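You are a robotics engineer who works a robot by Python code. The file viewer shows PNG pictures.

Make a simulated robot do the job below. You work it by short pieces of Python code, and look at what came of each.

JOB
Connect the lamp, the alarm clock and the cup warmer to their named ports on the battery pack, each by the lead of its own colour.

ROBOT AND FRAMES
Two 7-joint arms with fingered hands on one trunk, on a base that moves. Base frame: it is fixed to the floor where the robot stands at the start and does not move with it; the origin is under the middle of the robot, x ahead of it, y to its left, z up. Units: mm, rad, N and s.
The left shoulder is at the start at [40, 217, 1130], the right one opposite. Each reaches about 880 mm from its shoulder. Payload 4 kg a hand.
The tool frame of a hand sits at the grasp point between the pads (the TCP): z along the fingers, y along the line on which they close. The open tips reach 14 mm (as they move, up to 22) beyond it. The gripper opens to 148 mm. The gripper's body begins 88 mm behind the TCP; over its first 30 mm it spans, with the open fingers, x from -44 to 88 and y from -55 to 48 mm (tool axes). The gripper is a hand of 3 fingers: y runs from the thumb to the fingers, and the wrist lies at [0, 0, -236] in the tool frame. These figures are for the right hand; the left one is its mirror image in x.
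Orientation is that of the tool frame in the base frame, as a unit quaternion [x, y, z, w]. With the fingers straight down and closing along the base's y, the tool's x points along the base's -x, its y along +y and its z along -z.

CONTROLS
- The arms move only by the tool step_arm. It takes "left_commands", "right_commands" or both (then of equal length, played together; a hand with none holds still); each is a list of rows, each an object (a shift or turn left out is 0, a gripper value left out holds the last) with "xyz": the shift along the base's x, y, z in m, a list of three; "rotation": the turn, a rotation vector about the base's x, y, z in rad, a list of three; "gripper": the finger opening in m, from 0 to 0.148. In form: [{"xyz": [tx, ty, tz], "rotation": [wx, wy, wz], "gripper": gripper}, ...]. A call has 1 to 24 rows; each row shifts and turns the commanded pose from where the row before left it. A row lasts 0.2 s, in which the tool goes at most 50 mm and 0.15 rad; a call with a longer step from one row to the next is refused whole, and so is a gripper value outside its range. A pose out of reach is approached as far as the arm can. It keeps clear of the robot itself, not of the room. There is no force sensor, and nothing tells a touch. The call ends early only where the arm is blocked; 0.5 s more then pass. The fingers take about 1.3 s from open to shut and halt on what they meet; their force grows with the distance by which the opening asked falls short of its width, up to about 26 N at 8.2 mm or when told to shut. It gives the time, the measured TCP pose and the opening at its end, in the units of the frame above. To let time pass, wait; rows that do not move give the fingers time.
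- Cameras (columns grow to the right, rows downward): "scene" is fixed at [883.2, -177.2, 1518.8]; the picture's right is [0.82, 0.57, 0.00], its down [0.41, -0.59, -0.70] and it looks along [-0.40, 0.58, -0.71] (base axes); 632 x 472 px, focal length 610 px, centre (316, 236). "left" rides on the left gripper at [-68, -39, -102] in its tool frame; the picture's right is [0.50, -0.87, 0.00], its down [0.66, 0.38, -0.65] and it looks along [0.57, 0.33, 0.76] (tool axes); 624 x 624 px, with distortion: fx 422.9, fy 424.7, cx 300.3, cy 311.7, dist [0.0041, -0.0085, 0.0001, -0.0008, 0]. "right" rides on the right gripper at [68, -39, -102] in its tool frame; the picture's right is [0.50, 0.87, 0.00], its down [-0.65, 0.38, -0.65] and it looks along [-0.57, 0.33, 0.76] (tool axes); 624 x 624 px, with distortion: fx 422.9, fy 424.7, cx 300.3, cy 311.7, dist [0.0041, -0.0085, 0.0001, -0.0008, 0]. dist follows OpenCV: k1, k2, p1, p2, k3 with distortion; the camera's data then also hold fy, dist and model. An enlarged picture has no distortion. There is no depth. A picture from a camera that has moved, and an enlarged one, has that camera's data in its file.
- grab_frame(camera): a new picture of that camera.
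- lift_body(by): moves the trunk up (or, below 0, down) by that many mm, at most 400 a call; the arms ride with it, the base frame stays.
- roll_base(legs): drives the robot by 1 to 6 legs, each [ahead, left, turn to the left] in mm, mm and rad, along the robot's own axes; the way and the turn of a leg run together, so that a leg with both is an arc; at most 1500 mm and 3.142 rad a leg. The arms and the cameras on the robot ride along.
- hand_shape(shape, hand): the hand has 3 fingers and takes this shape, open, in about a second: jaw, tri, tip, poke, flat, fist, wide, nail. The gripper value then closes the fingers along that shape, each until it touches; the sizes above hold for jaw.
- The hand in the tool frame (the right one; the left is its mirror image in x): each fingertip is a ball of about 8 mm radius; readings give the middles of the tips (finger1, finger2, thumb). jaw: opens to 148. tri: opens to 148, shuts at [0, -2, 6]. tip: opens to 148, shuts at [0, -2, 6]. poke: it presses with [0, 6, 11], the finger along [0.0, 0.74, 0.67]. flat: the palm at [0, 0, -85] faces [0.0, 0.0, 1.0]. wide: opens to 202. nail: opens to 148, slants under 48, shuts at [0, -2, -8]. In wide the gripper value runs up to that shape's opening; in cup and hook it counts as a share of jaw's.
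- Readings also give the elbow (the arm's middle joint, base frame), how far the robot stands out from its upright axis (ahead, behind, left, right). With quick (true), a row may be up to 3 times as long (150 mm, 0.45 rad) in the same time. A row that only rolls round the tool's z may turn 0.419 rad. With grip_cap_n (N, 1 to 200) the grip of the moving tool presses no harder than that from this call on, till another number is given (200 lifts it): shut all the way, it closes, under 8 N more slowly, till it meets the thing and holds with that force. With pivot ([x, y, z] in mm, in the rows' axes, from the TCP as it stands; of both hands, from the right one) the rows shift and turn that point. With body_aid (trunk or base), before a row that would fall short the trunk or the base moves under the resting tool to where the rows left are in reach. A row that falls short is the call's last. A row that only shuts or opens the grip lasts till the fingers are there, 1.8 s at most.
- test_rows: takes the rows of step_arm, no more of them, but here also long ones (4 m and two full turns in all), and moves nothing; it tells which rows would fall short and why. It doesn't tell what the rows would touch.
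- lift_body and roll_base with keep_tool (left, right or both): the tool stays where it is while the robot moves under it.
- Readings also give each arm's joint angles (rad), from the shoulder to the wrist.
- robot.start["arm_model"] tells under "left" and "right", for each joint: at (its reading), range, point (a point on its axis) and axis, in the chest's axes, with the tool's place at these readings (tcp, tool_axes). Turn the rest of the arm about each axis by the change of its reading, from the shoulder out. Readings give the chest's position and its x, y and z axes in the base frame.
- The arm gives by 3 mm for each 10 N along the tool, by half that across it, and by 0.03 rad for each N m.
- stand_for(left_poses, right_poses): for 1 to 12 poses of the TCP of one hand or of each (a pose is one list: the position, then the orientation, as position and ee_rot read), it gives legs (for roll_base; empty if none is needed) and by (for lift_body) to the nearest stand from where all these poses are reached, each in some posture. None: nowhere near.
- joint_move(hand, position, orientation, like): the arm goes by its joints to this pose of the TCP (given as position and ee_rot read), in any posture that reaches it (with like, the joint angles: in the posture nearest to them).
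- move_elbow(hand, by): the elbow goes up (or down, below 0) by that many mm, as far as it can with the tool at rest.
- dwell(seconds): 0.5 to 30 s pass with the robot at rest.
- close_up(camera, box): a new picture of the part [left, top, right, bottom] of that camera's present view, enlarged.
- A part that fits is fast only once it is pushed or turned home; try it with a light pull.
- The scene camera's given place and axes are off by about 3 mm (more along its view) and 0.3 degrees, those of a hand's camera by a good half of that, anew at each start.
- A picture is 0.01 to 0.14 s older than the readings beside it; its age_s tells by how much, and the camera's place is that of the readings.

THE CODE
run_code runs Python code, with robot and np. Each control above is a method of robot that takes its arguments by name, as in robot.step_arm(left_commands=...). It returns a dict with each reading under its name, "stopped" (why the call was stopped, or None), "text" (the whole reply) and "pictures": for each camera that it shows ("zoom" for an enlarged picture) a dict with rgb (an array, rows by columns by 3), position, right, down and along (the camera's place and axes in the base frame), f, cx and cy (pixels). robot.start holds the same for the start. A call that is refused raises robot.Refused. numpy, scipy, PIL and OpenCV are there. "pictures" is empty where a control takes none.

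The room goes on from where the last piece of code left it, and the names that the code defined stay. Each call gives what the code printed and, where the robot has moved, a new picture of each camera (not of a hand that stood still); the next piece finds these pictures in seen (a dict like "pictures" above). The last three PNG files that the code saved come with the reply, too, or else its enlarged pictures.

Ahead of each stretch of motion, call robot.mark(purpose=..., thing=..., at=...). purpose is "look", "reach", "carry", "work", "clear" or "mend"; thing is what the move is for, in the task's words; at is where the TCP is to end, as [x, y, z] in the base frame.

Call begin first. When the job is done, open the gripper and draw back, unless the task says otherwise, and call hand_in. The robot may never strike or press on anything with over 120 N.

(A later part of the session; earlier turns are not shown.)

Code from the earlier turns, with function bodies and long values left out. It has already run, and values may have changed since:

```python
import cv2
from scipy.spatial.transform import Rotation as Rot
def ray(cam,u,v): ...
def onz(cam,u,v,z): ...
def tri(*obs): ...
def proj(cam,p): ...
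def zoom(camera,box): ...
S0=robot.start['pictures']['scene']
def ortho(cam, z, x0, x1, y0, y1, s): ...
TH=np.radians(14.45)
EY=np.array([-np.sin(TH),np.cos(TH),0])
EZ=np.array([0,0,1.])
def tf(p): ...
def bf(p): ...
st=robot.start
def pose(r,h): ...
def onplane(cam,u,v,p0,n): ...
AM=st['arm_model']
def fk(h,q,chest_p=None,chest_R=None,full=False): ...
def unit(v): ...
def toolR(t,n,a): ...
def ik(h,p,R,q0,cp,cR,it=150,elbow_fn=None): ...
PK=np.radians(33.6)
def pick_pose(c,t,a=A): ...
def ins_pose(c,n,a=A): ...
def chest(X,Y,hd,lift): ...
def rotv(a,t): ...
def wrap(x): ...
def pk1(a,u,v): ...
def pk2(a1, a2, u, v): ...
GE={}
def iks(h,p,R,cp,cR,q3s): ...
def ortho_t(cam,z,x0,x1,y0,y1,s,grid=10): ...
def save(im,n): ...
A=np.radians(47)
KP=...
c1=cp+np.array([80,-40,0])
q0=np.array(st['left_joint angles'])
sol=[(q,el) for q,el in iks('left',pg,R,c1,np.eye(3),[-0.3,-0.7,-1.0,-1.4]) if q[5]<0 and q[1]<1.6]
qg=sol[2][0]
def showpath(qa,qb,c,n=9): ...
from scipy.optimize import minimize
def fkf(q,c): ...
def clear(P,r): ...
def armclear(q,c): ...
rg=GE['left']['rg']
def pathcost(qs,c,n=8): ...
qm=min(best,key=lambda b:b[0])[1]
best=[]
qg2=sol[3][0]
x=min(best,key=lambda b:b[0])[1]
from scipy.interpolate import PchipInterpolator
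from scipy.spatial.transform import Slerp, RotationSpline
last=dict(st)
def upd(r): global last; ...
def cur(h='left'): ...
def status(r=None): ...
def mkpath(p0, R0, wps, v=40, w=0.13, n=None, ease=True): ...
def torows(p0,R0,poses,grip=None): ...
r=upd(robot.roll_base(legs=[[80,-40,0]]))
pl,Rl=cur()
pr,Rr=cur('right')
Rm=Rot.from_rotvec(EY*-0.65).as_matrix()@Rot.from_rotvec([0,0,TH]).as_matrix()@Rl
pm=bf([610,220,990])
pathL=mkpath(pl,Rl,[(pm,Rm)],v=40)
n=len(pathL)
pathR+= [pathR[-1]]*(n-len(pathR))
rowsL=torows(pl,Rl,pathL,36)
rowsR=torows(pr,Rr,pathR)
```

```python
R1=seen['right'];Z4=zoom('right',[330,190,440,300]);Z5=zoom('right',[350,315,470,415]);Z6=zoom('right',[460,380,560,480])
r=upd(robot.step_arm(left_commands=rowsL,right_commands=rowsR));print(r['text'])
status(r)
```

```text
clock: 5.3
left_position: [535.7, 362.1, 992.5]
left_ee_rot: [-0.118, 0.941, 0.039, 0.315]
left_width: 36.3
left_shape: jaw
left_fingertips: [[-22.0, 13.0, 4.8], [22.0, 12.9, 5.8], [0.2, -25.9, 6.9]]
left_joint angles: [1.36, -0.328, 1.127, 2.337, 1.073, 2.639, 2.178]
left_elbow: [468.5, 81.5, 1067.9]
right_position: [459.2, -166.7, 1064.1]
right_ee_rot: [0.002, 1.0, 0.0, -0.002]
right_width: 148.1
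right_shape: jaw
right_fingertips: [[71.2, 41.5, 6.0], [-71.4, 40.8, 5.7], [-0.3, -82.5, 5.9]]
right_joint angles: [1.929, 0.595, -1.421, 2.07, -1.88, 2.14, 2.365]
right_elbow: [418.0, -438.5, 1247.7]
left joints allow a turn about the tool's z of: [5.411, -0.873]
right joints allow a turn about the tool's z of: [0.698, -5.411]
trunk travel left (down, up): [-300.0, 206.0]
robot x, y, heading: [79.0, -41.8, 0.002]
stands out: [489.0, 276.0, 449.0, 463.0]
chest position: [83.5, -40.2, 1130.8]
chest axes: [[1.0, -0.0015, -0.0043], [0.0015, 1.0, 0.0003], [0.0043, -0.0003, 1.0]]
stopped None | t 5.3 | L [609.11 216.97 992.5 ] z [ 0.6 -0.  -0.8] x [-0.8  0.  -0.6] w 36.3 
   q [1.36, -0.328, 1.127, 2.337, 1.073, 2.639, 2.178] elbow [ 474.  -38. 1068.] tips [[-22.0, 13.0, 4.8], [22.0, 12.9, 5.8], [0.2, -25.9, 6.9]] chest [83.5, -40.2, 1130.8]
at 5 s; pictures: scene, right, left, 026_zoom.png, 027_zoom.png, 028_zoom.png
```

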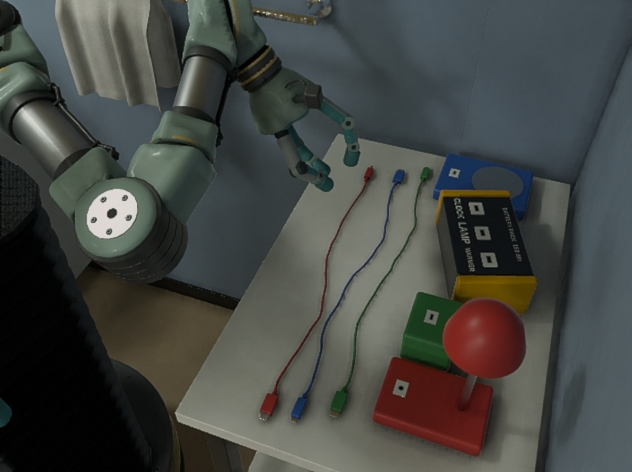

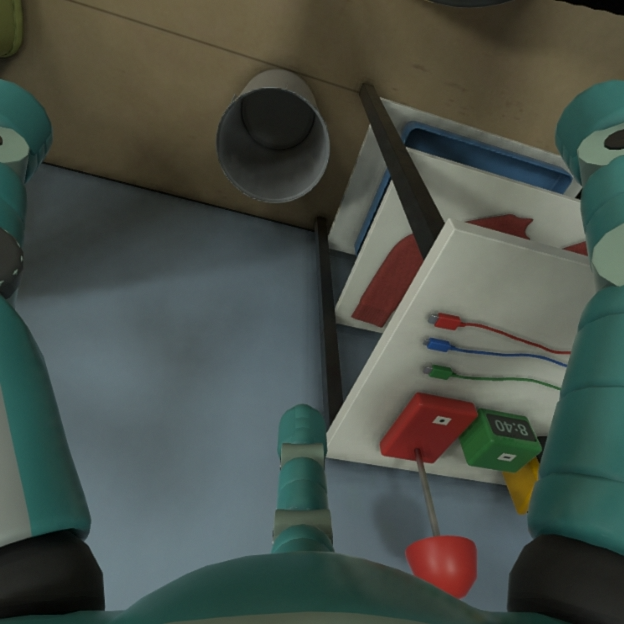

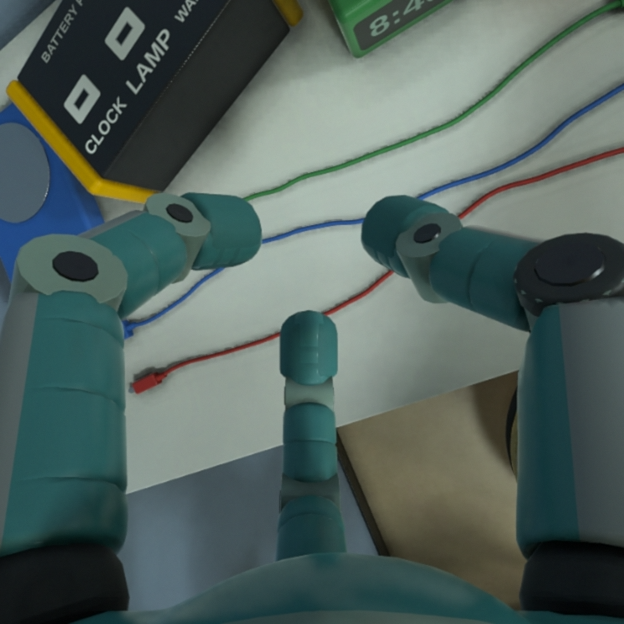

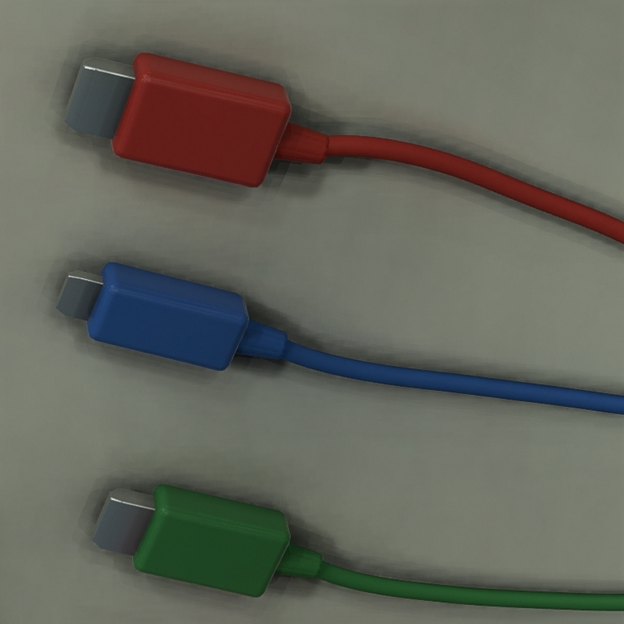

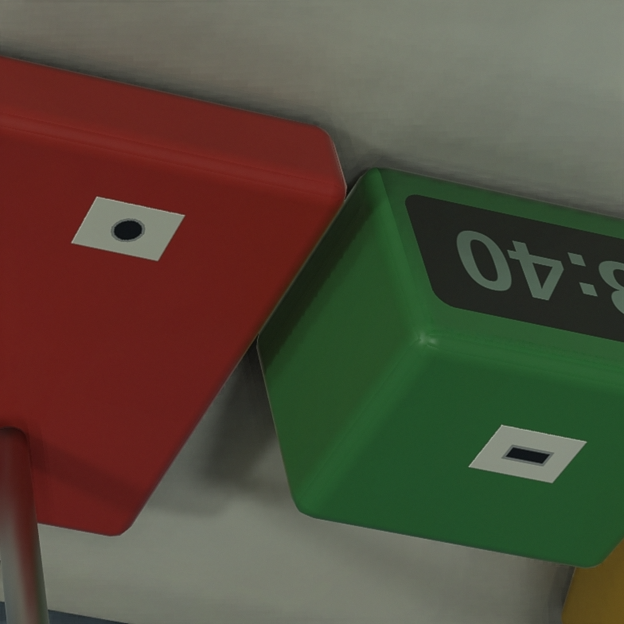

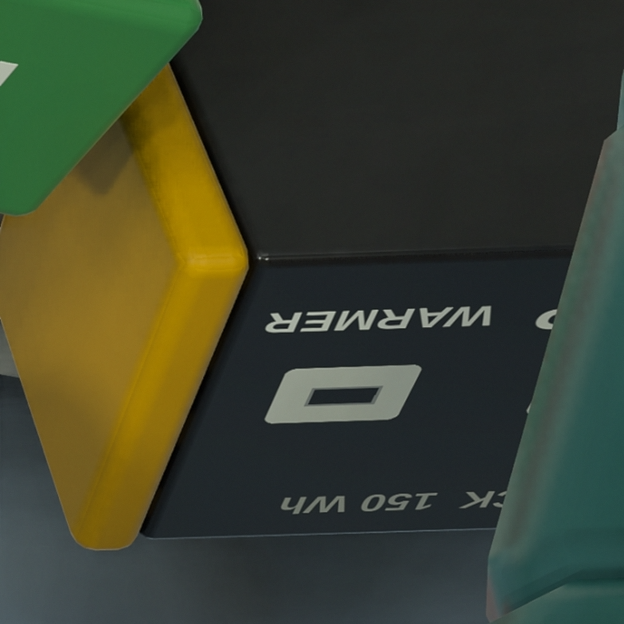

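```python
L1=seen['left'];S1=seen['scene'];pl,Rl=cur()
ZL1=zoom('left',[140,130,480,470]);ZL2=zoom('left',[50,0,170,140]);ZS=zoom('scene',[230,50,390,210])
for nm,e_,items in [('f',[-0.866,0.5,0],[('dj',(179,213),9),('mj',(75,266),10),('base',(60,590),0)]),('th',[0,-1,0],[('dj',(427,233),9),('mj',(566,265),11)])]:
    e=Rl@np.array(e_);nn=np.cross(e,Rl[:,2]);nn*=np.sign(nn@(L1['position']-pl))
    for n,uv,off in items:
        p=onplane(L1,*uv,pl+nn*off,nn)-pl;print(nm,n,round(p@e,1),round(p@Rl[:,2],1))
im=ZL1['rgb'].copy()
for t in last['left_fingertips']:
    c=pl+Rl@np.array(t);uv=proj(ZL1,c);d=(c-ZL1['position'])@ZL1['along']
    cv2.circle(im,tuple(int(x) for x in uv),int(8*ZL1['f']/d),(255,255,0),1)
save(im,'a.png');save(ZL2['rgb'],'b.png');save(ZS['rgb'],'c.png')
```

```text
f dj 39.7 -10.6
f mj 51.5 -42.7
f base 34.3 -86.4
th dj 37.9 -18.3
th mj 55.5 -46.3
at 5 s; pictures: a.png, b.png, c.png
```

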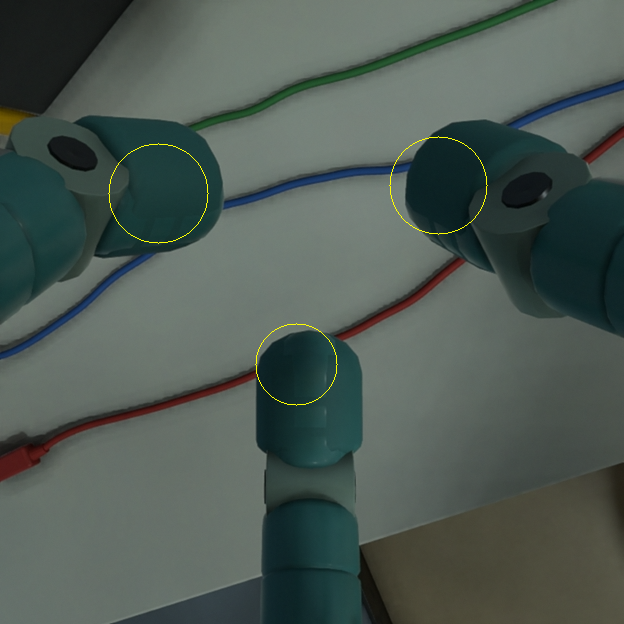

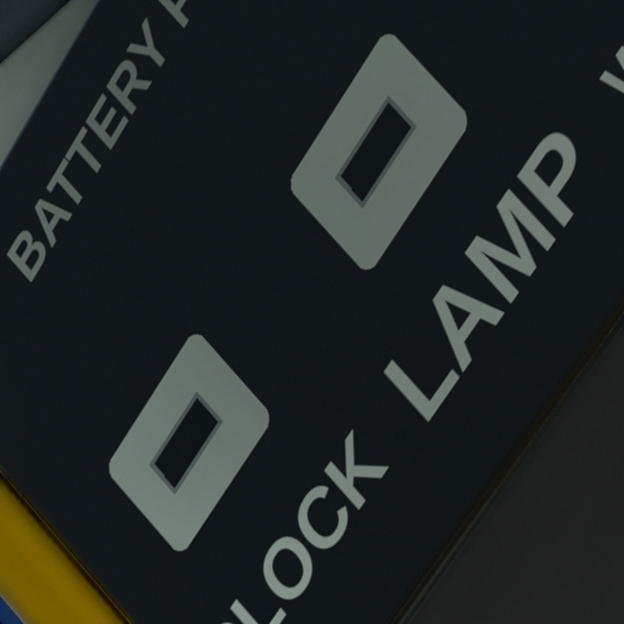

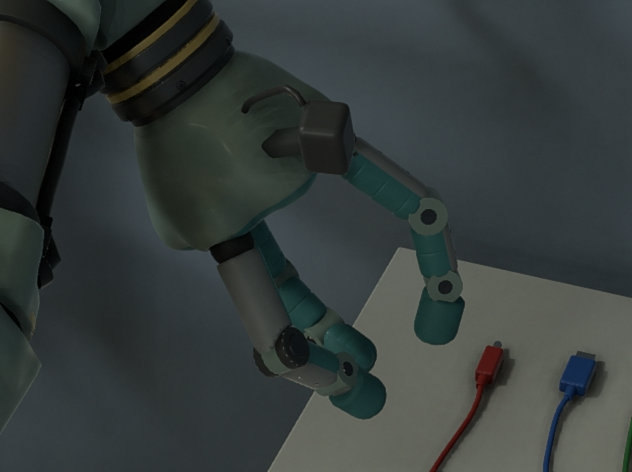

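```python
c1=np.array(last['chest position']);q1=np.array(last['left_joint angles'])
def tdir(deg): # tip direction in table frame, 0=+X', 90=+Y'
    return bf([np.cos(np.radians(deg)),np.sin(np.radians(deg)),0])
Rg=toolR(tdir(-79),EZ,A)
pg=bf([610,50,930])
sol=[(q,el) for q,el in iks('left',pg,Rg,c1,np.eye(3),[-0.3,-0.7,-1.0,-1.4,-1.8]) if q[5]<0 and q[1]<1.6]
for q,el in sol: print(q,tf(el))
qg=sol[2][0]
showpath(q1,qg,c1)
def pathcost2(qs,c,n=8):
    L=0;pen=0;prev=None
    for qa,qb in zip(qs[:-1],qs[1:]):
        L+=60*np.linalg.norm(qb-qa);pa=fkf(qa,c)[0];pb=fkf(qb,c)[0]
        for s in np.linspace(0,1,n+1)[(0 if prev is None else 1):]:
            q=qa+(qb-qa)*s;t,R,el,wr=fkf(q,c)
            if prev is not None: L+=np.linalg.norm(t-prev[0])+100*np.arccos(np.clip((np.trace(R@prev[1].T)-1)/2,-1,1))+.3*np.linalg.norm(el-prev[2])
            u=np.clip((t-pa)@(pb-pa)/((pb-pa)@(pb-pa)+1e-6),0,1)
            prev=(t,R,el);pen+=max(0,60-armclear(q,c))**2*.1+max(0,330-np.hypot(*(wr-c)[:2]))**2*.02+max(0,np.linalg.norm(t-pa-u*(pb-pa))-150)**2*.05+max(0,260-np.hypot(*(el-c)[:2]))**2*.02
    return L+pen
for init in [np.array([1.3,0.7,-1.2,1.9,1.5,0.5,1.8]),np.array([0.5,0.3,0,1.8,1.2,1.8,1.8])]:
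    o=minimize(lambda x:pathcost2([q1,x,qg],c1),init,method='L-BFGS-B',bounds=[(a+.1,b-.1) for a,b in rg],options=dict(maxiter=40))
    print(o.fun,o.x);showpath(q1,o.x,c1,5);showpath(o.x,qg,c1,5)
```

```text
[ 0.62  0.9  -0.3   1.9   2.09 -1.68  3.14] [383.37 371.36 958.86]
[ 0.82  1.1  -0.7   1.9   2.09 -1.31  2.97] [ 382.77  408.9  1025.07]
[ 1.02  1.18 -1.    1.9   2.12 -1.14  2.88] [ 384.4   419.41 1061.75]
[ 1.33  1.22 -1.4   1.9   2.18 -0.96  2.77] [ 387.39  424.05 1100.9 ]
[ 1.64  1.22 -1.8   1.9   2.26 -0.82  2.65] [ 391.2   422.63 1136.68]
0.0 tcp [605. 218. 998.] z [ 0.61 -0.   -0.79] wr [ 462.  218. 1185.] el [ 474.  -37. 1072.] dev 0
0.12 tcp [ 568.  357. 1071.] z [ 0.46  0.52 -0.72] wr [ 458.  234. 1239.] el [ 499.   23. 1061.] dev 161
0.25 tcp [ 510.  447. 1214.] z [ 0.23  0.93 -0.3 ] wr [ 457.  228. 1284.] el [ 512.   84. 1052.] dev 328
0.38 tcp [ 460.  428. 1390.] z [-0.02  0.94  0.33] wr [ 464.  206. 1312.] el [ 514.  146. 1044.] dev 468
0.5 tcp [ 455.  294. 1518.] z [-0.12  0.5   0.86] wr [ 483.  177. 1315.] el [ 507.  207. 1039.] dev 546
0.62 tcp [ 508.  106. 1522.] z [-0.02 -0.2   0.98] wr [ 513.  153. 1291.] el [ 489.  266. 1037.] dev 544
0.75 tcp [ 590.  -36. 1383.] z [ 0.19 -0.78  0.6 ] wr [ 546.  147. 1241.] el [ 463.  322. 1039.] dev 452
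0.88 tcp [ 640.  -57. 1153.] z [ 0.29 -0.95 -0.07] wr [ 571.  168. 1170.] el [ 427.  374. 1047.] dev 249
1.0 tcp [610.  50. 930.] z [ 0.14 -0.72 -0.68] wr [ 577.  219. 1091.] el [ 384.  419. 1062.] dev 0
1985.0214916372759 [ 0.68  0.17 -0.77  1.46  0.81  2.04  2.66]
0.0 tcp [605. 218. 998.] z [ 0.61 -0.   -0.79] wr [ 462.  218. 1185.] el [ 474.  -37. 1072.] dev 0
0.25 tcp [ 627.  265. 1054.] z [ 0.47  0.41 -0.79] wr [ 517.  169. 1239.] el [ 478.   -1. 1021.] dev 76
0.5 tcp [ 653.  252. 1111.] z [ 0.35  0.8  -0.49] wr [ 571.   64. 1226.] el [469.  35. 967.] dev 125
0.75 tcp [ 683.  170. 1125.] z [0.36 0.93 0.06] wr [ 598.  -49. 1112.] el [445.  74. 913.] dev 114
1.0 tcp [ 692.   43. 1048.] z [0.53 0.63 0.56] wr [ 567. -105.  915.] el [407. 118. 863.] dev 0
0.0 tcp [ 692.   43. 1048.] z [0.53 0.63 0.56] wr [ 567. -105.  915.] el [407. 118. 863.] dev 0
0.25 tcp [ 742.  -14. 1137.] z [0.61 0.02 0.79] wr [598. -20. 951.] el [435. 201. 900.] dev 117
0.5 tcp [ 754.  -77. 1117.] z [ 0.61 -0.6   0.52] wr [611.  64. 995.] el [442. 283. 950.] dev 152
0.75 tcp [ 708.  -65. 1021.] z [ 0.44 -0.89 -0.09] wr [ 604.  145. 1043.] el [ 425.  357. 1006.] dev 112
1.0 tcp [610.  50. 930.] z [ 0.14 -0.72 -0.68] wr [ 577.  219. 1091.] el [ 384.  419. 1062.] dev 0
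2066.2598463393138 [ 0.14  0.76 -0.71  2.11  0.84  2.23  2.68]
0.0 tcp [605. 218. 998.] z [ 0.61 -0.   -0.79] wr [ 462.  218. 1185.] el [ 474.  -37. 1072.] dev 0
0.25 tcp [ 569.  339. 1030.] z [ 0.4   0.53 -0.74] wr [ 475.  213. 1205.] el [478.  56. 974.] dev 99
0.5 tcp [ 554.  372. 1082.] z [ 0.21  0.91 -0.35] wr [ 505.  156. 1164.] el [436. 156. 894.] dev 156
0.75 tcp [ 570.  324. 1084.] z [0.27 0.94 0.21] wr [ 506.  103. 1034.] el [363. 258. 852.] dev 123
1.0 tcp [564. 251. 984.] z [0.61 0.59 0.53] wr [419. 113. 859.] el [279. 355. 861.] dev 0
0.0 tcp [564. 251. 984.] z [0.61 0.59 0.53] wr [419. 113. 859.] el [279. 355. 861.] dev 0
0.25 tcp [ 635.  119. 1075.] z [ 0.68 -0.04  0.73] wr [475. 129. 903.] el [332. 369. 904.] dev 131
0.5 tcp [ 670.   -1. 1060.] z [ 0.63 -0.65  0.44] wr [522. 151. 957.] el [367. 384. 956.] dev 152
0.75 tcp [657. -29. 986.] z [ 0.42 -0.89 -0.15] wr [ 557.  181. 1021.] el [ 385.  401. 1010.] dev 108
1.0 tcp [610.  50. 930.] z [ 0.14 -0.72 -0.68] wr [ 577.  219. 1091.] el [ 384.  419. 1062.] dev 0
at 5 s; pictures: none, as the robot has not moved
```

```python
Rg=toolR(tdir(-80),EZ,A)
pg=bf([680,72,868])
sol=[(q,el) for q,el in iks('left',pg,Rg,c1,np.eye(3),[-0.7,-1.0,-1.2,-1.4]) if q[5]<0 and q[1]<1.6]
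for q,el in sol: print(q,tf(el))
qg=sol[2][0]
def pathcost3(qs,c,n=6):
    L=0;pen=0;prev=None
    for qa,qb in zip(qs[:-1],qs[1:]):
        L+=60*np.linalg.norm(qb-qa);pa=fkf(qa,c)[0];pb=fkf(qb,c)[0]
        for s in np.linspace(0,1,n+1)[(0 if prev is None else 1):]:
            q=qa+(qb-qa)*s;t,R,el,wr=fkf(q,c)
            if prev is not None: L+=np.linalg.norm(t-prev[0])+200*np.arccos(np.clip((np.trace(R@prev[1].T)-1)/2,-1,1))+.3*np.linalg.norm(el-prev[2])
            u=np.clip((t-pa)@(pb-pa)/((pb-pa)@(pb-pa)+1e-6),0,1)
            prev=(t,R,el);pen+=max(0,50-armclear(q,c))**2*.1+max(0,330-np.hypot(*(wr-c)[:2]))**2*.02+max(0,np.linalg.norm(t-pa-u*(pb-pa))-150)**2*.05+max(0,260-np.hypot(*(el-c)[:2]))**2*.02+max(0,min(pa[2],pb[2])-30-t[2])**2*.1+max(0,950-wr[2])**2*.03
    return L+pen
res=[]
for init in [np.r_[[0.7,0.3,0,1.9,1.6,2.2,2.2],[0.9,1.0,-1.2,1.9,2.4,0.5,2.3]]]:
    o=minimize(lambda x:pathcost3([q1,x[:7],x[7:],qg],c1),init,method='L-BFGS-B',bounds=[(a+.12,b-.12) for a,b in rg]*2,options=dict(maxiter=50))
    print(o.fun,o.x);x=o.x;showpath(q1,x[:7],c1,5);showpath(x[:7],x[7:],c1,5);showpath(x[7:],qg,c1,5)
via2=x.copy()
o=minimize(lambda x:pathcost3([q1,x,qg],c1,9),np.array([0.6,0.5,-0.7,1.8,1.2,1.8,2.4]),method='L-BFGS-B',bounds=[(a+.12,b-.12) for a,b in rg],options=dict(maxiter=50))
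print(o.fun,o.x);showpath(q1,o.x,c1,5);showpath(o.x,qg,c1,7);via1=o.x
```

```text
[ 0.81  0.95 -0.7   1.51  2.15 -1.4   2.66] [405.46 372.02 993.21]
[ 0.97  1.03 -1.    1.51  2.24 -1.21  2.55] [ 410.33  385.24 1029.48]
[ 1.1   1.06 -1.2   1.51  2.3  -1.11  2.48] [ 414.01  389.52 1051.19]
[ 1.23  1.08 -1.4   1.51  2.37 -1.02  2.4 ] [ 417.94  391.23 1071.56]
2578.326025289086 [ 0.42 -0.18 -0.15  2.24  1.6   1.77  2.61  0.12  1.06 -0.34  2.1   2.74  0.17  2.46]
0.0 tcp [605. 218. 998.] z [ 0.61 -0.   -0.79] wr [ 462.  218. 1185.] el [ 474.  -37. 1072.] dev 0
0.25 tcp [ 605.  255. 1006.] z [ 0.55  0.32 -0.77] wr [ 475.  181. 1188.] el [458. -24. 999.] dev 38
0.5 tcp [ 619.  253. 1023.] z [ 0.56  0.55 -0.61] wr [ 486.  123. 1168.] el [425. -10. 930.] dev 45
0.75 tcp [ 642.  200. 1029.] z [ 0.67  0.62 -0.39] wr [ 483.   53. 1122.] el [376.   8. 868.] dev 41
1.0 tcp [ 652.   98. 1002.] z [ 0.84  0.49 -0.22] wr [ 453.  -17. 1055.] el [312.  29. 818.] dev 0
0.0 tcp [ 652.   98. 1002.] z [ 0.84  0.49 -0.22] wr [ 453.  -17. 1055.] el [312.  29. 818.] dev 0
0.25 tcp [ 689.  119. 1036.] z [0.93 0.36 0.12] wr [ 471.   34. 1008.] el [317. 143. 802.] dev 55
0.5 tcp [ 706.  104. 1043.] z [0.96 0.03 0.29] wr [481.  97. 974.] el [311. 255. 820.] dev 69
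0.75 tcp [ 697.   82. 1017.] z [ 0.9  -0.35  0.25] wr [485. 166. 957.] el [299. 355. 871.] dev 50
1.0 tcp [662.  80. 976.] z [ 0.75 -0.66  0.06] wr [485. 236. 961.] el [286. 432. 952.] dev 0
0.0 tcp [662.  80. 976.] z [ 0.75 -0.66  0.06] wr [485. 236. 961.] el [286. 432. 952.] dev 0
0.25 tcp [662.  32. 973.] z [ 0.56 -0.83  0.04] wr [530. 227. 963.] el [326. 418. 963.] dev 47
0.5 tcp [658.   6. 947.] z [ 0.36 -0.92 -0.12] wr [573. 224. 975.] el [362. 407. 985.] dev 72
0.75 tcp [663.  16. 906.] z [ 0.21 -0.9  -0.38] wr [614. 228. 996.] el [ 392.  397. 1015.] dev 59
1.0 tcp [680.  72. 868.] z [ 0.13 -0.72 -0.68] wr [ 650.  242. 1029.] el [ 414.  389. 1051.] dev 0
2901.1498728042643 [ 0.97  0.26 -0.51  1.8   1.81  1.97  2.63]
0.0 tcp [605. 218. 998.] z [ 0.61 -0.   -0.79] wr [ 462.  218. 1185.] el [ 474.  -37. 1072.] dev 0
0.25 tcp [ 648.  270. 1099.] z [ 0.69  0.32 -0.65] wr [ 486.  195. 1252.] el [ 489.    7. 1045.] dev 105
0.5 tcp [ 690.  254. 1189.] z [ 0.74  0.53 -0.4 ] wr [ 515.  129. 1284.] el [ 495.   50. 1016.] dev 153
0.75 tcp [ 738.  178. 1222.] z [ 0.81  0.58 -0.14] wr [ 549.   42. 1254.] el [491.  94. 986.] dev 118
1.0 tcp [ 785.   79. 1160.] z [0.89 0.46 0.02] wr [ 576.  -30. 1154.] el [479. 141. 955.] dev 0
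0.0 tcp [ 785.   79. 1160.] z [0.89 0.46 0.02] wr [ 576.  -30. 1154.] el [479. 141. 955.] dev 0
0.17 tcp [ 797.   60. 1235.] z [0.85 0.29 0.43] wr [ 596.   -9. 1133.] el [482. 185. 967.] dev 79
0.33 tcp [ 798.   -0. 1257.] z [ 0.77 -0.09  0.63] wr [ 616.   22. 1110.] el [480. 230. 981.] dev 126
0.5 tcp [ 793.  -60. 1209.] z [ 0.68 -0.52  0.52] wr [ 633.   63. 1086.] el [472. 273. 997.] dev 147
0.67 tcp [ 776.  -79. 1105.] z [ 0.55 -0.82  0.17] wr [ 646.  114. 1064.] el [ 458.  314. 1014.] dev 157
0.83 tcp [741. -34. 978.] z [ 0.37 -0.88 -0.28] wr [ 653.  174. 1045.] el [ 439.  353. 1032.] dev 111
1.0 tcp [680.  72. 868.] z [ 0.13 -0.72 -0.68] wr [ 650.  242. 1029.] el [ 414.  389. 1051.] dev 0
at 5 s; pictures: none, as the robot has not moved
```

```python
def jm(q):
    t,R,_,_=fkf(q,np.array(last['chest position']))
    r=upd(robot.joint_move(hand='left',position=[float(v) for v in t+[4,2,-3]],orientation=[float(v) for v in Rot.from_matrix(R).as_quat()],like=[float(v) for v in q]))
    status(r);return r
for q in (via2[:7],via2[7:],qg):
    r=jm(q)
    if r['stopped'] or np.abs(np.array(last['left_joint angles'])-q)[:4].max()>0.4: print('differs');break
```

```text
Traceback (most recent call last):
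  File "code22", line 7, in <module>
    r=jm(q)
  File "code22", line 4, in jm
    r=upd(robot.joint_move(hand='left',position=[float(v) for v in t+[4,2,-3]],orientation=[float(v) for v in Rot.from_matrix(R).as_quat()],like=[float(v) for v in q]))
          ~~~~~~~~~~~~~~~~^^^^^^^^^^^^^^^^^^^^^^^^^^^^^^^^^^^^^^^^^^^^^^^^^^^^^^^^^^^^^^^^^^^^^^^^^^^^^^^^^^^^^^^^^^^^^^^^^^^^^^^^^^^^^^^^^^^^^^^^^^^^^^^^^^^^^^^^^^^^^
Refused: it found no way there; nothing moved
at 5 s; pictures: scene
```

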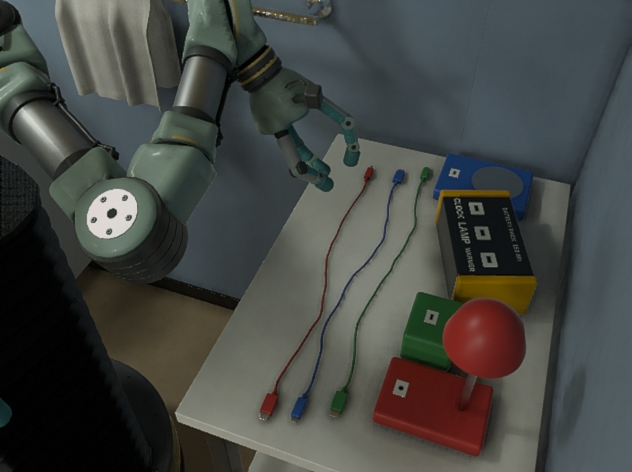

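```python
def pathcost4(qs,c,n=6):
    pen=0
    for qa,qb in zip(qs[:-1],qs[1:]):
        for s in np.linspace(0,1,n+1)[1:]:
            el=fkf(qa+(qb-qa)*s,c)[2];pen+=max(0,360-np.hypot(*(el-c)[:2]))**2*.05
    return pathcost3(qs,c,n)+pen
o=minimize(lambda x:pathcost4([q1,x[:7],x[7:],qg],c1),via2,method='L-BFGS-B',bounds=[(a+.2,b-.2) for a,b in rg]*2,options=dict(maxiter=40))
print(o.fun,o.x);x=o.x;showpath(q1,x[:7],c1,5);showpath(x[:7],x[7:],c1,5);showpath(x[7:],qg,c1,5)
via3=x.copy()
```

```text
2602.9148914748207 [ 0.67 -0.   -0.09  2.17  1.69  2.02  2.61  0.44  0.92 -0.44  2.15  2.66  0.83  2.66]
0.0 tcp [605. 218. 998.] z [ 0.61 -0.   -0.79] wr [ 462.  218. 1185.] el [ 474.  -37. 1072.] dev 0
0.25 tcp [ 621.  261. 1033.] z [ 0.62  0.28 -0.73] wr [ 474.  196. 1205.] el [ 473.  -11. 1018.] dev 57
0.5 tcp [ 645.  264. 1070.] z [ 0.66  0.48 -0.58] wr [ 490.  151. 1207.] el [460.  16. 964.] dev 88
0.75 tcp [ 677.  221. 1088.] z [ 0.74  0.55 -0.39] wr [ 504.   90. 1180.] el [436.  44. 913.] dev 73
1.0 tcp [ 703.  135. 1065.] z [ 0.85  0.47 -0.24] wr [ 503.   25. 1122.] el [402.  74. 866.] dev 0
0.0 tcp [ 703.  135. 1065.] z [ 0.85  0.47 -0.24] wr [ 503.   25. 1122.] el [402.  74. 866.] dev 0
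0.25 tcp [ 725.  154. 1099.] z [0.91 0.42 0.02] wr [ 511.   55. 1094.] el [402. 158. 858.] dev 45
0.5 tcp [ 739.  143. 1115.] z [0.95 0.23 0.2 ] wr [ 515.   89. 1067.] el [391. 240. 867.] dev 61
0.75 tcp [ 743.  119. 1101.] z [ 0.97 -0.04  0.25] wr [ 514.  128. 1043.] el [373. 317. 893.] dev 45
1.0 tcp [ 730.  100. 1061.] z [ 0.94 -0.31  0.16] wr [ 509.  172. 1024.] el [349. 383. 935.] dev 0
0.0 tcp [ 730.  100. 1061.] z [ 0.94 -0.31  0.16] wr [ 509.  172. 1024.] el [349. 383. 935.] dev 0
0.25 tcp [ 728.   31. 1079.] z [ 0.76 -0.6   0.25] wr [ 549.  172. 1019.] el [374. 382. 962.] dev 71
0.5 tcp [ 710.  -17. 1040.] z [ 0.52 -0.85  0.1 ] wr [ 587.  183. 1017.] el [394. 383. 991.] dev 113
0.75 tcp [692. -10. 957.] z [ 0.3  -0.92 -0.27] wr [ 621.  206. 1020.] el [ 407.  385. 1021.] dev 94
1.0 tcp [680.  72. 868.] z [ 0.13 -0.72 -0.68] wr [ 650.  242. 1029.] el [ 414.  389. 1051.] dev 0
at 5 s; pictures: none, as the robot has not moved
```

```python
for q in (via3[:7],via3[7:],qg):
    r=jm(q)
    if r['stopped'] or np.abs(np.array(last['left_joint angles'])-q)[:4].max()>0.4: print('differs');break
```

```text
stopped None | t 14.8 | L [ 707.59  137.89 1062.4 ] z [ 0.85  0.47 -0.24] x [-0.46  0.88  0.12] w 36.3 
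   q [-0.969, 2.567, 0.705, 2.166, 1.497, -2.227, 3.026] elbow [ 472.  248. 1291.] tips [[-22.0, 13.0, 4.8], [22.0, 12.9, 5.8], [0.2, -25.9, 6.9]] chest [83.6, -39.7, 1130.5]
differs
at 15 s; pictures: scene, left
```

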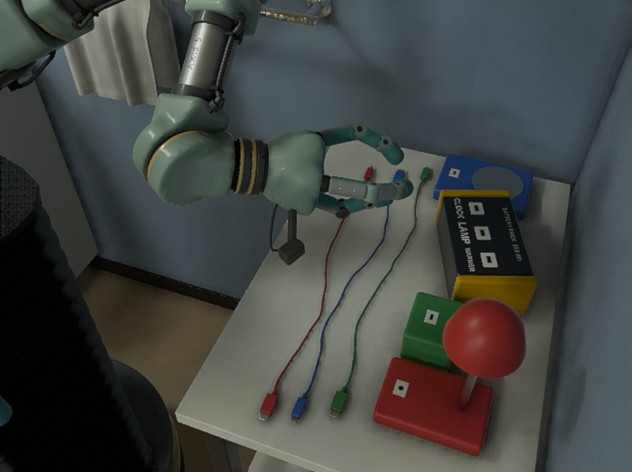

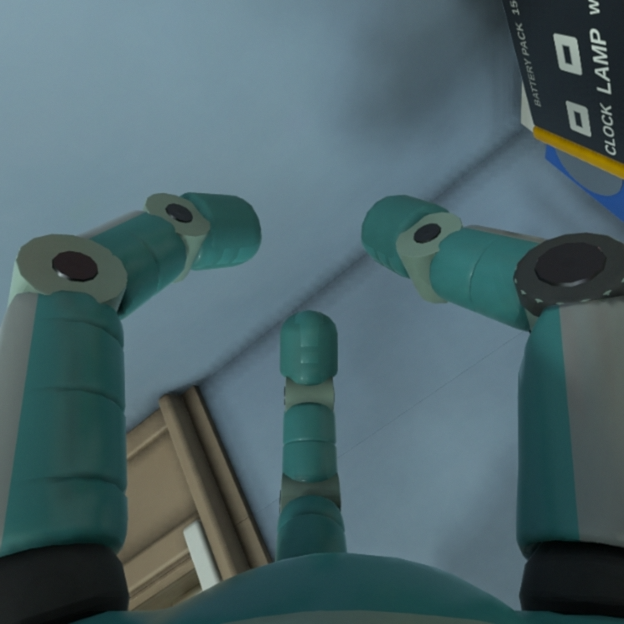

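```python
S2=seen['scene']
d=np.abs(S2['rgb'].astype(int)-S0['rgb'].astype(int)).sum(2);save(np.clip(d*3,0,255).astype(np.uint8),'a.png')
KP['greenA']=pick_pose(bf([692,12,783]),tdir(-80),A)
for lift in (0,-150,-250):
    c=np.array([83.6,-39.7,1130.5+lift]);print('lift',lift)
    for k,(p,R) in KP.items():
        w=p+R@GE['left']['wt'];d=np.linalg.norm(w-c-GE['left']['S'])
        s=[(q,el) for q,el in iks('left',p,R,c,np.eye(3),np.arange(-1.0,2.5,0.1)) if q[5]<0 and q[1]>1.6 and abs(q[4])<2.86 and abs(q[6])<3 and q[5]>-2.86]
        if s:
            m=[min((q-rg[:,0]).min(),(rg[:,1]-q).min()) for q,el in s];i=int(np.argmax(m))
            print('  %7s %d'%(k,d),'q3 %.1f..%.1f'%(s[0][0][2],s[-1][0][2]),'margin %.2f'%m[i],s[i][0],tf(s[i][1]).round())
        else: print('  ',k,'none')
showpath(np.array(last['left_joint angles']),qg,c1)
```

```text
lift 0
   redA none
   blueC none
   greenA none
   redB none
   blueA none
   greenC none
   lamp none
    clock 460 q3 0.3..0.5 margin 0.05 [-1.11  2.49  0.4   1.76  0.83 -0.73  2.22] [ 481.  276. 1242.]
   warmer 576 q3 -0.3..0.1 margin 0.07 [-1.08  1.98 -0.    1.14 -2.37 -0.27 -1.56] [ 381.  428. 1175.]
       pW 527 q3 0.2..0.4 margin 0.03 [-1.12  2.49  0.3   1.44  1.2  -0.63  2.02] [ 482.  277. 1237.]
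       pL 518 q3 -0.0..0.5 margin 0.10 [-1.05  2.41  0.2   1.48  1.09 -0.55  2.03] [ 464.  308. 1244.]
       pC 515 q3 -0.2..0.6 margin 0.17 [-0.98  2.39 -0.    1.5   0.88 -0.39  2.16] [ 452.  321. 1257.]
lift -150
     redA 451 q3 0.3..0.8 margin 0.06 [-0.92  2.44  0.4   1.8  -2.81 -0.58  1.5 ] [ 453.  297. 1134.]
    blueC 491 q3 0.3..0.4 margin 0.08 [-0.98  2.48  0.4   1.62 -2.74 -0.74  1.53] [ 464.  283. 1125.]
   greenA 505 q3 0.3..0.4 margin 0.10 [-0.99  2.44  0.4   1.55 -2.76 -0.68  1.61] [ 462.  295. 1117.]
     redB 463 q3 -0.2..0.9 margin 0.42 [-0.73  2.13  0.2   1.75  1.84 -1.8  -0.19] [ 384.  398. 1111.]
    blueA 518 q3 -0.2..0.8 margin 0.27 [-0.88  2.27  0.2   1.48  1.89 -1.59 -0.41] [ 424.  356. 1113.]
   greenC 569 q3 -0.2..0.6 margin 0.14 [-1.01  2.39  0.1   1.18  2.02 -1.37 -0.68] [ 456.  317. 1102.]
     lamp 448 q3 0.8..0.9 margin 0.06 [-1.09  2.48  0.9   1.82  1.37 -1.21  1.95] [ 478.  270. 1106.]
    clock 453 q3 0.3..1.1 margin 0.25 [-0.89  2.31  0.7   1.8   1.42 -1.01  1.65] [ 432.  334. 1129.]
   warmer 558 q3 -1.0..1.1 margin 0.77 [-0.38  1.76  0.1   1.25  2.08 -0.72  0.1 ] [ 301.  473. 1040.]
       pW 524 q3 0.2..1.0 margin 0.23 [-0.9   2.34  0.6   1.45  1.6  -1.02  1.59] [ 438.  327. 1129.]
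       pL 516 q3 -0.0..1.1 margin 0.32 [-0.81  2.24  0.5   1.49  1.58 -0.97  1.51] [ 412.  361. 1129.]
       pC 512 q3 -0.2..1.1 margin 0.43 [-0.7   2.14  0.4   1.51  1.58 -0.93  1.39] [ 383.  393. 1123.]
lift -250
     redA 457 q3 0.3..1.2 margin 0.13 [-1.02  2.2   1.    1.78  2.73 -0.92  2.48] [430. 359. 993.]
    blueC 496 q3 0.3..1.1 margin 0.07 [-0.78  2.49  0.4   1.59 -2.78 -0.91  1.8 ] [ 432.  288. 1076.]
   greenA 510 q3 0.3..1.1 margin 0.08 [-1.07  2.23  1.    1.52  2.78 -0.97  2.47] [440. 351. 986.]
     redB 468 q3 -0.2..1.0 margin 0.53 [-0.56  2.04  0.4   1.73  2.06 -2.24 -0.18] [ 351.  422. 1016.]
    blueA 523 q3 -0.1..1.1 margin 0.39 [-0.76  2.14  0.5   1.45  1.99 -2.07 -0.4 ] [ 390.  390. 1016.]
   greenC 574 q3 -0.1..1.0 margin 0.29 [-0.87  2.27  0.4   1.15  1.99 -1.79 -0.69] [ 424.  352. 1020.]
     lamp 463 q3 0.8..1.3 margin 0.12 [-1.01  2.44  1.1   1.75  1.64 -1.41  1.78] [ 462.  283. 1030.]
    clock 475 q3 0.4..1.4 margin 0.28 [-0.87  2.26  1.    1.69  1.71 -1.32  1.47] [ 421.  346. 1034.]
   warmer 569 q3 -1.0..1.4 margin 0.79 [-0.34  1.77  0.4   1.18  2.07 -1.11  0.23] [300. 471. 953.]
       pW 546 q3 0.3..1.4 margin 0.26 [-0.88  2.3   0.9   1.32  1.77 -1.35  1.44] [ 429.  334. 1036.]
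       pL 538 q3 0.1..1.4 margin 0.36 [-0.78  2.21  0.8   1.37  1.77 -1.31  1.36] [ 402.  367. 1034.]
       pC 535 q3 -0.1..1.5 margin 0.46 [-0.67  2.11  0.7   1.39  1.78 -1.27  1.25] [ 375.  397. 1028.]
0.0 tcp [ 703.  138. 1070.] z [ 0.85  0.47 -0.24] wr [ 503.   27. 1126.] el [ 469.  247. 1294.] dev 0
0.12 tcp [ 685.  296. 1098.] z [ 0.62  0.72 -0.32] wr [ 540.  127. 1174.] el [ 411.  325. 1323.] dev 161
0.25 tcp [ 633.  413. 1080.] z [ 0.37  0.77 -0.52] wr [ 546.  232. 1202.] el [ 349.  393. 1316.] dev 284
0.38 tcp [ 581.  471. 1018.] z [ 0.2   0.63 -0.75] wr [ 535.  323. 1196.] el [ 298.  446. 1277.] dev 358
0.5 tcp [556. 464. 938.] z [ 0.12  0.34 -0.93] wr [ 527.  384. 1158.] el [ 270.  478. 1216.] dev 379
0.62 tcp [565. 403. 869.] z [ 0.13 -0.01 -0.99] wr [ 535.  405. 1103.] el [ 272.  488. 1148.] dev 338
0.75 tcp [599. 305. 832.] z [ 0.15 -0.33 -0.93] wr [ 564.  382. 1052.] el [ 303.  474. 1089.] dev 248
0.88 tcp [642. 189. 833.] z [ 0.15 -0.57 -0.81] wr [ 607.  324. 1024.] el [ 354.  439. 1054.] dev 128
1.0 tcp [680.  72. 868.] z [ 0.13 -0.72 -0.68] wr [ 650.  242. 1029.] el [ 414.  389. 1051.] dev 0
at 15 s; pictures: a.png
```

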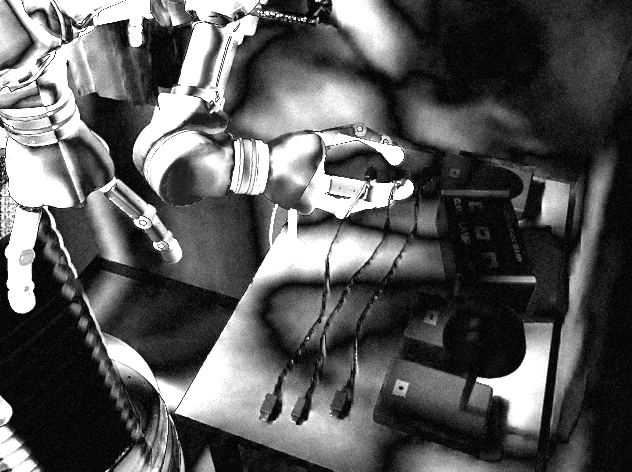

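```python
q2_=np.array(last['left_joint angles'])
showpath(q1,q2_,c1)
def cost5(x):
    t,R,el,wr=fkf(x,c1)
    tg,Rg_,_,_=fkf(qg,c1)
    return pathcost3([q2_,x,qg],c1,9)+max(0,x[1]-1.3)**2*1e4
for init in [np.array([1.0,1.3,-1.2,1.9,2.2,-0.8,2.5]),np.array([1.8,1.2,-1.8,1.9,1.8,-0.5,2.5])]:
    o=minimize(cost5,init,method='L-BFGS-B',bounds=[(a+.2,b-.2) for a,b in rg],options=dict(maxiter=60))
    print(o.fun,o.x);showpath(q2_,o.x,c1,9);showpath(o.x,qg,c1,5)
via4=o.x
```

```text
0.0 tcp [605. 218. 998.] z [ 0.61 -0.   -0.79] wr [ 462.  218. 1185.] el [ 474.  -37. 1072.] dev 0
0.12 tcp [421. 445. 958.] z [-0.06  0.59 -0.81] wr [ 435.  306. 1148.] el [485.  96. 971.] dev 295
0.25 tcp [ 242.  550. 1129.] z [-0.64  0.76 -0.11] wr [ 392.  370. 1154.] el [434. 239. 911.] dev 509
0.38 tcp [ 225.  480. 1372.] z [-0.58  0.35  0.74] wr [ 362.  397. 1199.] el [354. 367. 922.] dev 594
0.5 tcp [ 376.  307. 1482.] z [ 0.05 -0.31  0.95] wr [ 364.  380. 1258.] el [ 287.  457. 1001.] dev 541
0.62 tcp [ 560.  170. 1388.] z [ 0.67 -0.64  0.38] wr [ 402.  320. 1299.] el [ 268.  489. 1121.] dev 350
0.75 tcp [ 661.  147. 1210.] z [ 0.86 -0.36 -0.36] wr [ 457.  230. 1294.] el [ 307.  458. 1236.] dev 146
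0.88 tcp [ 689.  178. 1100.] z [ 0.8   0.22 -0.56] wr [ 501.  126. 1233.] el [ 386.  372. 1301.] dev 49
1.0 tcp [ 703.  138. 1070.] z [ 0.85  0.47 -0.24] wr [ 503.   27. 1126.] el [ 469.  247. 1294.] dev 0
2016.9255983346238 [ 0.63  1.33  0.04  2.31  1.96 -1.91  2.8 ]
0.0 tcp [ 703.  138. 1070.] z [ 0.85  0.47 -0.24] wr [ 503.   27. 1126.] el [ 469.  247. 1294.] dev 0
0.12 tcp [ 689.  223. 1117.] z [ 0.76  0.59 -0.26] wr [ 509.   84. 1178.] el [ 424.  309. 1320.] dev 73
0.25 tcp [ 662.  293. 1140.] z [ 0.68  0.65 -0.33] wr [ 501.  139. 1219.] el [ 374.  365. 1324.] dev 116
0.38 tcp [ 631.  341. 1141.] z [ 0.62  0.64 -0.45] wr [ 484.  190. 1246.] el [ 328.  413. 1307.] dev 143
0.5 tcp [ 606.  364. 1126.] z [ 0.6   0.56 -0.57] wr [ 464.  231. 1259.] el [ 292.  451. 1271.] dev 155
0.62 tcp [ 591.  360. 1104.] z [ 0.61  0.42 -0.67] wr [ 447.  261. 1262.] el [ 272.  476. 1223.] dev 148
0.75 tcp [ 587.  330. 1086.] z [ 0.65  0.22 -0.73] wr [ 435.  278. 1258.] el [ 270.  486. 1170.] dev 118
0.88 tcp [ 590.  279. 1081.] z [ 0.68 -0.01 -0.73] wr [ 429.  282. 1253.] el [ 287.  483. 1120.] dev 68
1.0 tcp [ 591.  213. 1094.] z [ 0.69 -0.26 -0.68] wr [ 428.  273. 1253.] el [ 319.  465. 1081.] dev 0
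0.0 tcp [ 591.  213. 1094.] z [ 0.69 -0.26 -0.68] wr [ 428.  273. 1253.] el [ 319.  465. 1081.] dev 0
0.25 tcp [ 608.  162. 1031.] z [ 0.45 -0.46 -0.76] wr [ 502.  271. 1212.] el [ 343.  449. 1066.] dev 13
0.5 tcp [625. 117. 978.] z [ 0.25 -0.61 -0.75] wr [ 566.  261. 1155.] el [ 367.  431. 1056.] dev 25
0.75 tcp [648.  84. 925.] z [ 0.14 -0.7  -0.7 ] wr [ 615.  249. 1091.] el [ 391.  411. 1051.] dev 24
1.0 tcp [680.  72. 868.] z [ 0.13 -0.72 -0.68] wr [ 650.  242. 1029.] el [ 414.  389. 1051.] dev 0
2016.9255983398066 [ 0.63  1.33  0.04  2.31  1.96 -1.91  2.8 ]
0.0 tcp [ 703.  138. 1070.] z [ 0.85  0.47 -0.24] wr [ 503.   27. 1126.] el [ 469.  247. 1294.] dev 0
0.12 tcp [ 689.  223. 1117.] z [ 0.76  0.59 -0.26] wr [ 509.   84. 1178.] el [ 424.  309. 1320.] dev 73
0.25 tcp [ 662.  293. 1140.] z [ 0.68  0.65 -0.33] wr [ 501.  139. 1219.] el [ 374.  365. 1324.] dev 116
0.38 tcp [ 631.  341. 1141.] z [ 0.62  0.64 -0.45] wr [ 484.  190. 1246.] el [ 328.  413. 1307.] dev 143
0.5 tcp [ 606.  364. 1126.] z [ 0.6   0.56 -0.57] wr [ 464.  231. 1259.] el [ 292.  451. 1271.] dev 155
0.62 tcp [ 591.  360. 1104.] z [ 0.61  0.42 -0.67] wr [ 447.  261. 1262.] el [ 272.  476. 1223.] dev 148
0.75 tcp [ 587.  330. 1086.] z [ 0.65  0.22 -0.73] wr [ 435.  278. 1258.] el [ 270.  486. 1170.] dev 118
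0.88 tcp [ 590.  279. 1081.] z [ 0.68 -0.01 -0.73] wr [ 429.  282. 1253.] el [ 287.  483. 1120.] dev 68
1.0 tcp [ 591.  213. 1094.] z [ 0.69 -0.26 -0.68] wr [ 428.  273. 1253.] el [ 319.  465. 1081.] dev 0
0.0 tcp [ 591.  213. 1094.] z [ 0.69 -0.26 -0.68] wr [ 428.  273. 1253.] el [ 319.  465. 1081.] dev 0
0.25 tcp [ 608.  162. 1031.] z [ 0.45 -0.46 -0.76] wr [ 502.  271. 1212.] el [ 343.  449. 1066.] dev 13
0.5 tcp [625. 117. 978.] z [ 0.25 -0.61 -0.75] wr [ 566.  261. 1155.] el [ 367.  431. 1056.] dev 25
0.75 tcp [648.  84. 925.] z [ 0.14 -0.7  -0.7 ] wr [ 615.  249. 1091.] el [ 391.  411. 1051.] dev 24
1.0 tcp [680.  72. 868.] z [ 0.13 -0.72 -0.68] wr [ 650.  242. 1029.] el [ 414.  389. 1051.] dev 0
at 15 s; pictures: none, as the robot has not moved
```

```python
robot.mark(purpose='mend',thing='arm posture for the green lead',at=[float(v) for v in fkf(via4,c1)[0]])
v=via4.copy();v[6]=2.7;v[3]=2.25
showpath(q2_,v,c1,5)
r=jm(v)
```

```text
0.0 tcp [ 703.  138. 1070.] z [ 0.85  0.47 -0.24] wr [ 503.   27. 1126.] el [ 469.  247. 1294.] dev 0
0.25 tcp [ 664.  296. 1143.] z [ 0.68  0.66 -0.33] wr [ 505.  141. 1221.] el [ 374.  365. 1324.] dev 104
0.5 tcp [ 609.  372. 1129.] z [ 0.59  0.58 -0.57] wr [ 471.  236. 1263.] el [ 292.  451. 1271.] dev 149
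0.75 tcp [ 593.  342. 1088.] z [ 0.64  0.23 -0.74] wr [ 444.  288. 1262.] el [ 270.  486. 1170.] dev 117
1.0 tcp [ 603.  226. 1095.] z [ 0.69 -0.25 -0.68] wr [ 441.  284. 1257.] el [ 319.  465. 1081.] dev 0
stopped None | t 19.9 | L [ 607.83  227.63 1092.4 ] z [ 0.69 -0.25 -0.68] x [-0.62  0.3  -0.73] w 36.3 
   q [0.698, 1.518, -0.176, 2.251, 1.864, -1.59, 2.604] elbow [ 288.  487. 1130.] tips [[-22.0, 13.0, 4.8], [22.0, 12.9, 5.8], [0.2, -25.9, 6.9]] chest [82.3, -38.5, 1130.8]
at 20 s; pictures: scene, left
```

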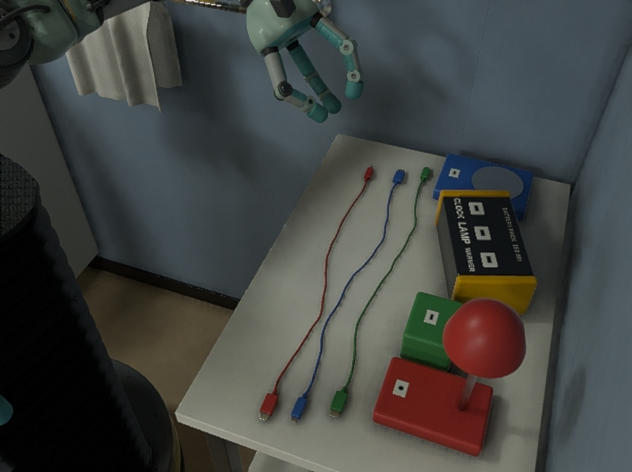

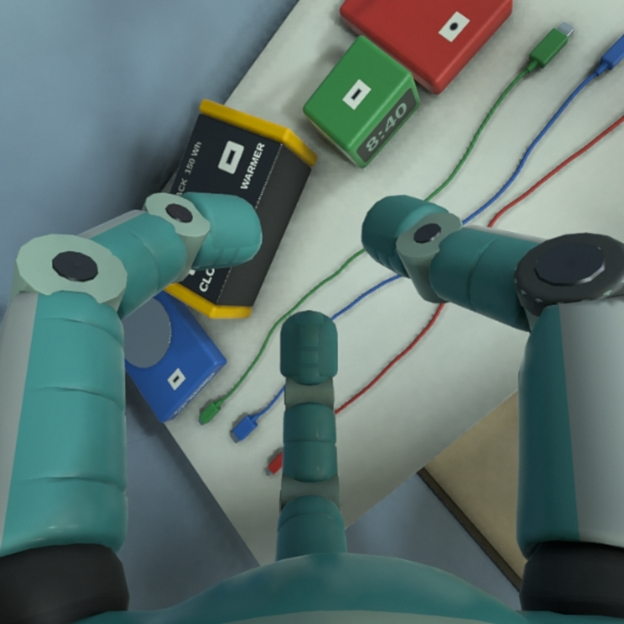

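```python
PORT={'lamp':bf([769.5,39,806]),'clock':bf([783,139.6,840]),'warmer':bf([747,515,797]),'pW':bf([840,260,855]),'pL':bf([822,311.5,855]),'pC':bf([803,365.6,855])}
PYAW={'lamp':TH,'clock':TH,'warmer':TH,'pW':PK,'pL':PK,'pC':PK}
def camnow(name): return robot.grab_frame(camera=name)['pictures'][name]
def zat(name,P,mm=50,cam=None):
    cam=cam or camnow(name);uv=proj(cam,P);d=(P-cam['position'])@cam['along'];h=max(mm/2*cam['f']/d,20)
    H,W=cam['rgb'].shape[:2];hw=h*W/H
    u=np.clip(uv[0],hw,W-hw);v=np.clip(uv[1],h,H-h)
    z=zoom(name,[u-hw,v-h,u+hw,v+h]);z['name']=name
    if name!='scene': z['tool']=cur(name)
    return z
def sample(im,uv):
    uv=np.asarray(uv,np.float32);sh=uv.shape[:-1];m=uv.reshape(1,-1,2)
    return cv2.remap(im,m[...,0],m[...,1],cv2.INTER_LINEAR,borderMode=cv2.BORDER_REPLICATE).reshape(*sh,-1) if m.shape[1]<32000 else None
def platequad(z,P):
    im=cv2.GaussianBlur(z['rgb'].astype(np.float32),(0,0),1.0);mn=im.min(2)
    uv=proj(z,P);d=(P-z['position'])@z['along'];r=int(17*z['f']/d)
    H,W=mn.shape;u,v=int(uv[0]),int(uv[1])
    roi=mn[max(v-r,0):v+r,max(u-r,0):u+r]
    hi=np.percentile(roi,93);lo=np.percentile(roi,15);m=(mn>(hi+lo)/2).astype(np.uint8)
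    cs,_=cv2.findContours(m,cv2.RETR_LIST,cv2.CHAIN_APPROX_NONE)
    cs=[c for c in cs if cv2.contourArea(c)>(0.4*r)**2 and cv2.contourArea(c)<(2.2*r)**2]
    if not cs:return None
    c=min(cs,key=lambda c:np.linalg.norm(c[:,0].mean(0)-uv)-0.5*np.sqrt(cv2.contourArea(c)))[:,0].astype(float)
    return c
def quad_from(z,c,P,yaw):
    e1=np.array([np.cos(yaw),np.sin(yaw),0]);e2=np.array([-e1[1],e1[0],0])
    W=np.array([onz(z,u,v,P[2]) for u,v in c]);ab=np.c_[W@e1,W@e2];mid=(ab.max(0)+ab.min(0))/2;h=(ab.max(0)-ab.min(0))/2;n=(ab-mid)/h
    L=[]
    for ax,s in[(0,1),(1,1),(0,-1),(1,-1)]:
        sel=(n[:,ax]*s>0.75)&(abs(n[:,1-ax])<0.68);pts=c[sel].astype(np.float32)
        vx,vy,x0,y0=cv2.fitLine(pts,cv2.DIST_HUBER,0,.01,.01).ravel();nn=np.array([-vy,vx])
        if nn@(np.array([x0,y0])-c.mean(0))<0:nn=-nn
        L.append(np.r_[nn,-(nn@[x0,y0])-0.5])
    Q=[]
    for i in range(4):
        x=np.cross(L[i],L[(i+1)%4]);Q.append(x[:2]/x[2])
    return np.array(Q),2*h   # corners (+,+),(-,+),(-,-),(+,-)
OBS=[]
def obsport(z,k,tag,show=None):
    c=platequad(z,PORT[k])
    if c is None: print(k,'none');return
    Q,sz=quad_from(z,c,PORT[k],PYAW[k]);W=np.array([onz(z,*q,PORT[k][2]) for q in Q])
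    print(tag,k,'size',sz,'centre',tf(W.mean(0)))
    im=z['rgb'].copy();cv2.polylines(im,[np.round(Q).astype(np.int32)],True,(255,255,0),1)
    if show is not None: show.append(cv2.resize(im,(300,300)))
    return dict(z=z,k=k,Q=Q,tag=tag)
sh=[];cl=camnow('left');cs=camnow('scene');crr=camnow('right')
for k in('lamp','clock','warmer','pW'): OBS.append(obsport(zat('left',PORT[k],60,cl),k,'L2',sh))
for k in PORT: OBS.append(obsport(zat('scene',PORT[k],60,cs),k,'S',sh))
for k in('lamp','clock'): OBS.append(obsport(zat('right',PORT[k],60,crr),k,'R2',sh))
ZP={'L2 greenA':zat('left',bf([695,5,781]),80,cl),'L2 greenC':zat('left',bf([695,512,781]),80,cl),'L2 blueA':zat('left',bf([650,486,781]),80,cl)}
for n,P in dict(greenA=[695,5,781],blueC=[649,-22,781],redA=[610,-31,781],greenC=[694,512,781],blueA=[650,486,781],redB=[594,478,781]).items(): ZP['S '+n]=zat('scene',bf(P),80,cs)
ZP['R2 greenA']=zat('right',bf([695,5,781]),80,crr)
save(np.vstack([np.hstack(sh[i:i+4]) for i in(0,4,8)]),'a.png')
```

```text
L2 lamp size [16.16 22.08] centre [769.57  35.15 806.  ]
L2 clock size [16.07 22.02] centre [783.24 135.66 840.  ]
L2 warmer size [16.79 22.85] centre [754.56 500.78 797.  ]
L2 pW size [20.88 28.02] centre [839.56 254.48 855.  ]
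S lamp size [16.14 22.23] centre [769.99  40.2  806.  ]
S clock size [16.13 22.26] centre [783.37 141.6  840.  ]
S warmer size [16.65 22.87] centre [747.79 514.83 797.  ]
S pW size [21.18 28.42] centre [839.79 261.86 855.  ]
S pL size [21.2  28.39] centre [821.57 314.08 855.  ]
S pC size [21.19 28.36] centre [803.27 366.25 855.  ]
R2 lamp size [16.38 22.36] centre [767.42  37.64 806.  ]
R2 clock size [16.43 22.46] centre [781.96 138.85 840.  ]
at 20 s; pictures: a.png
```

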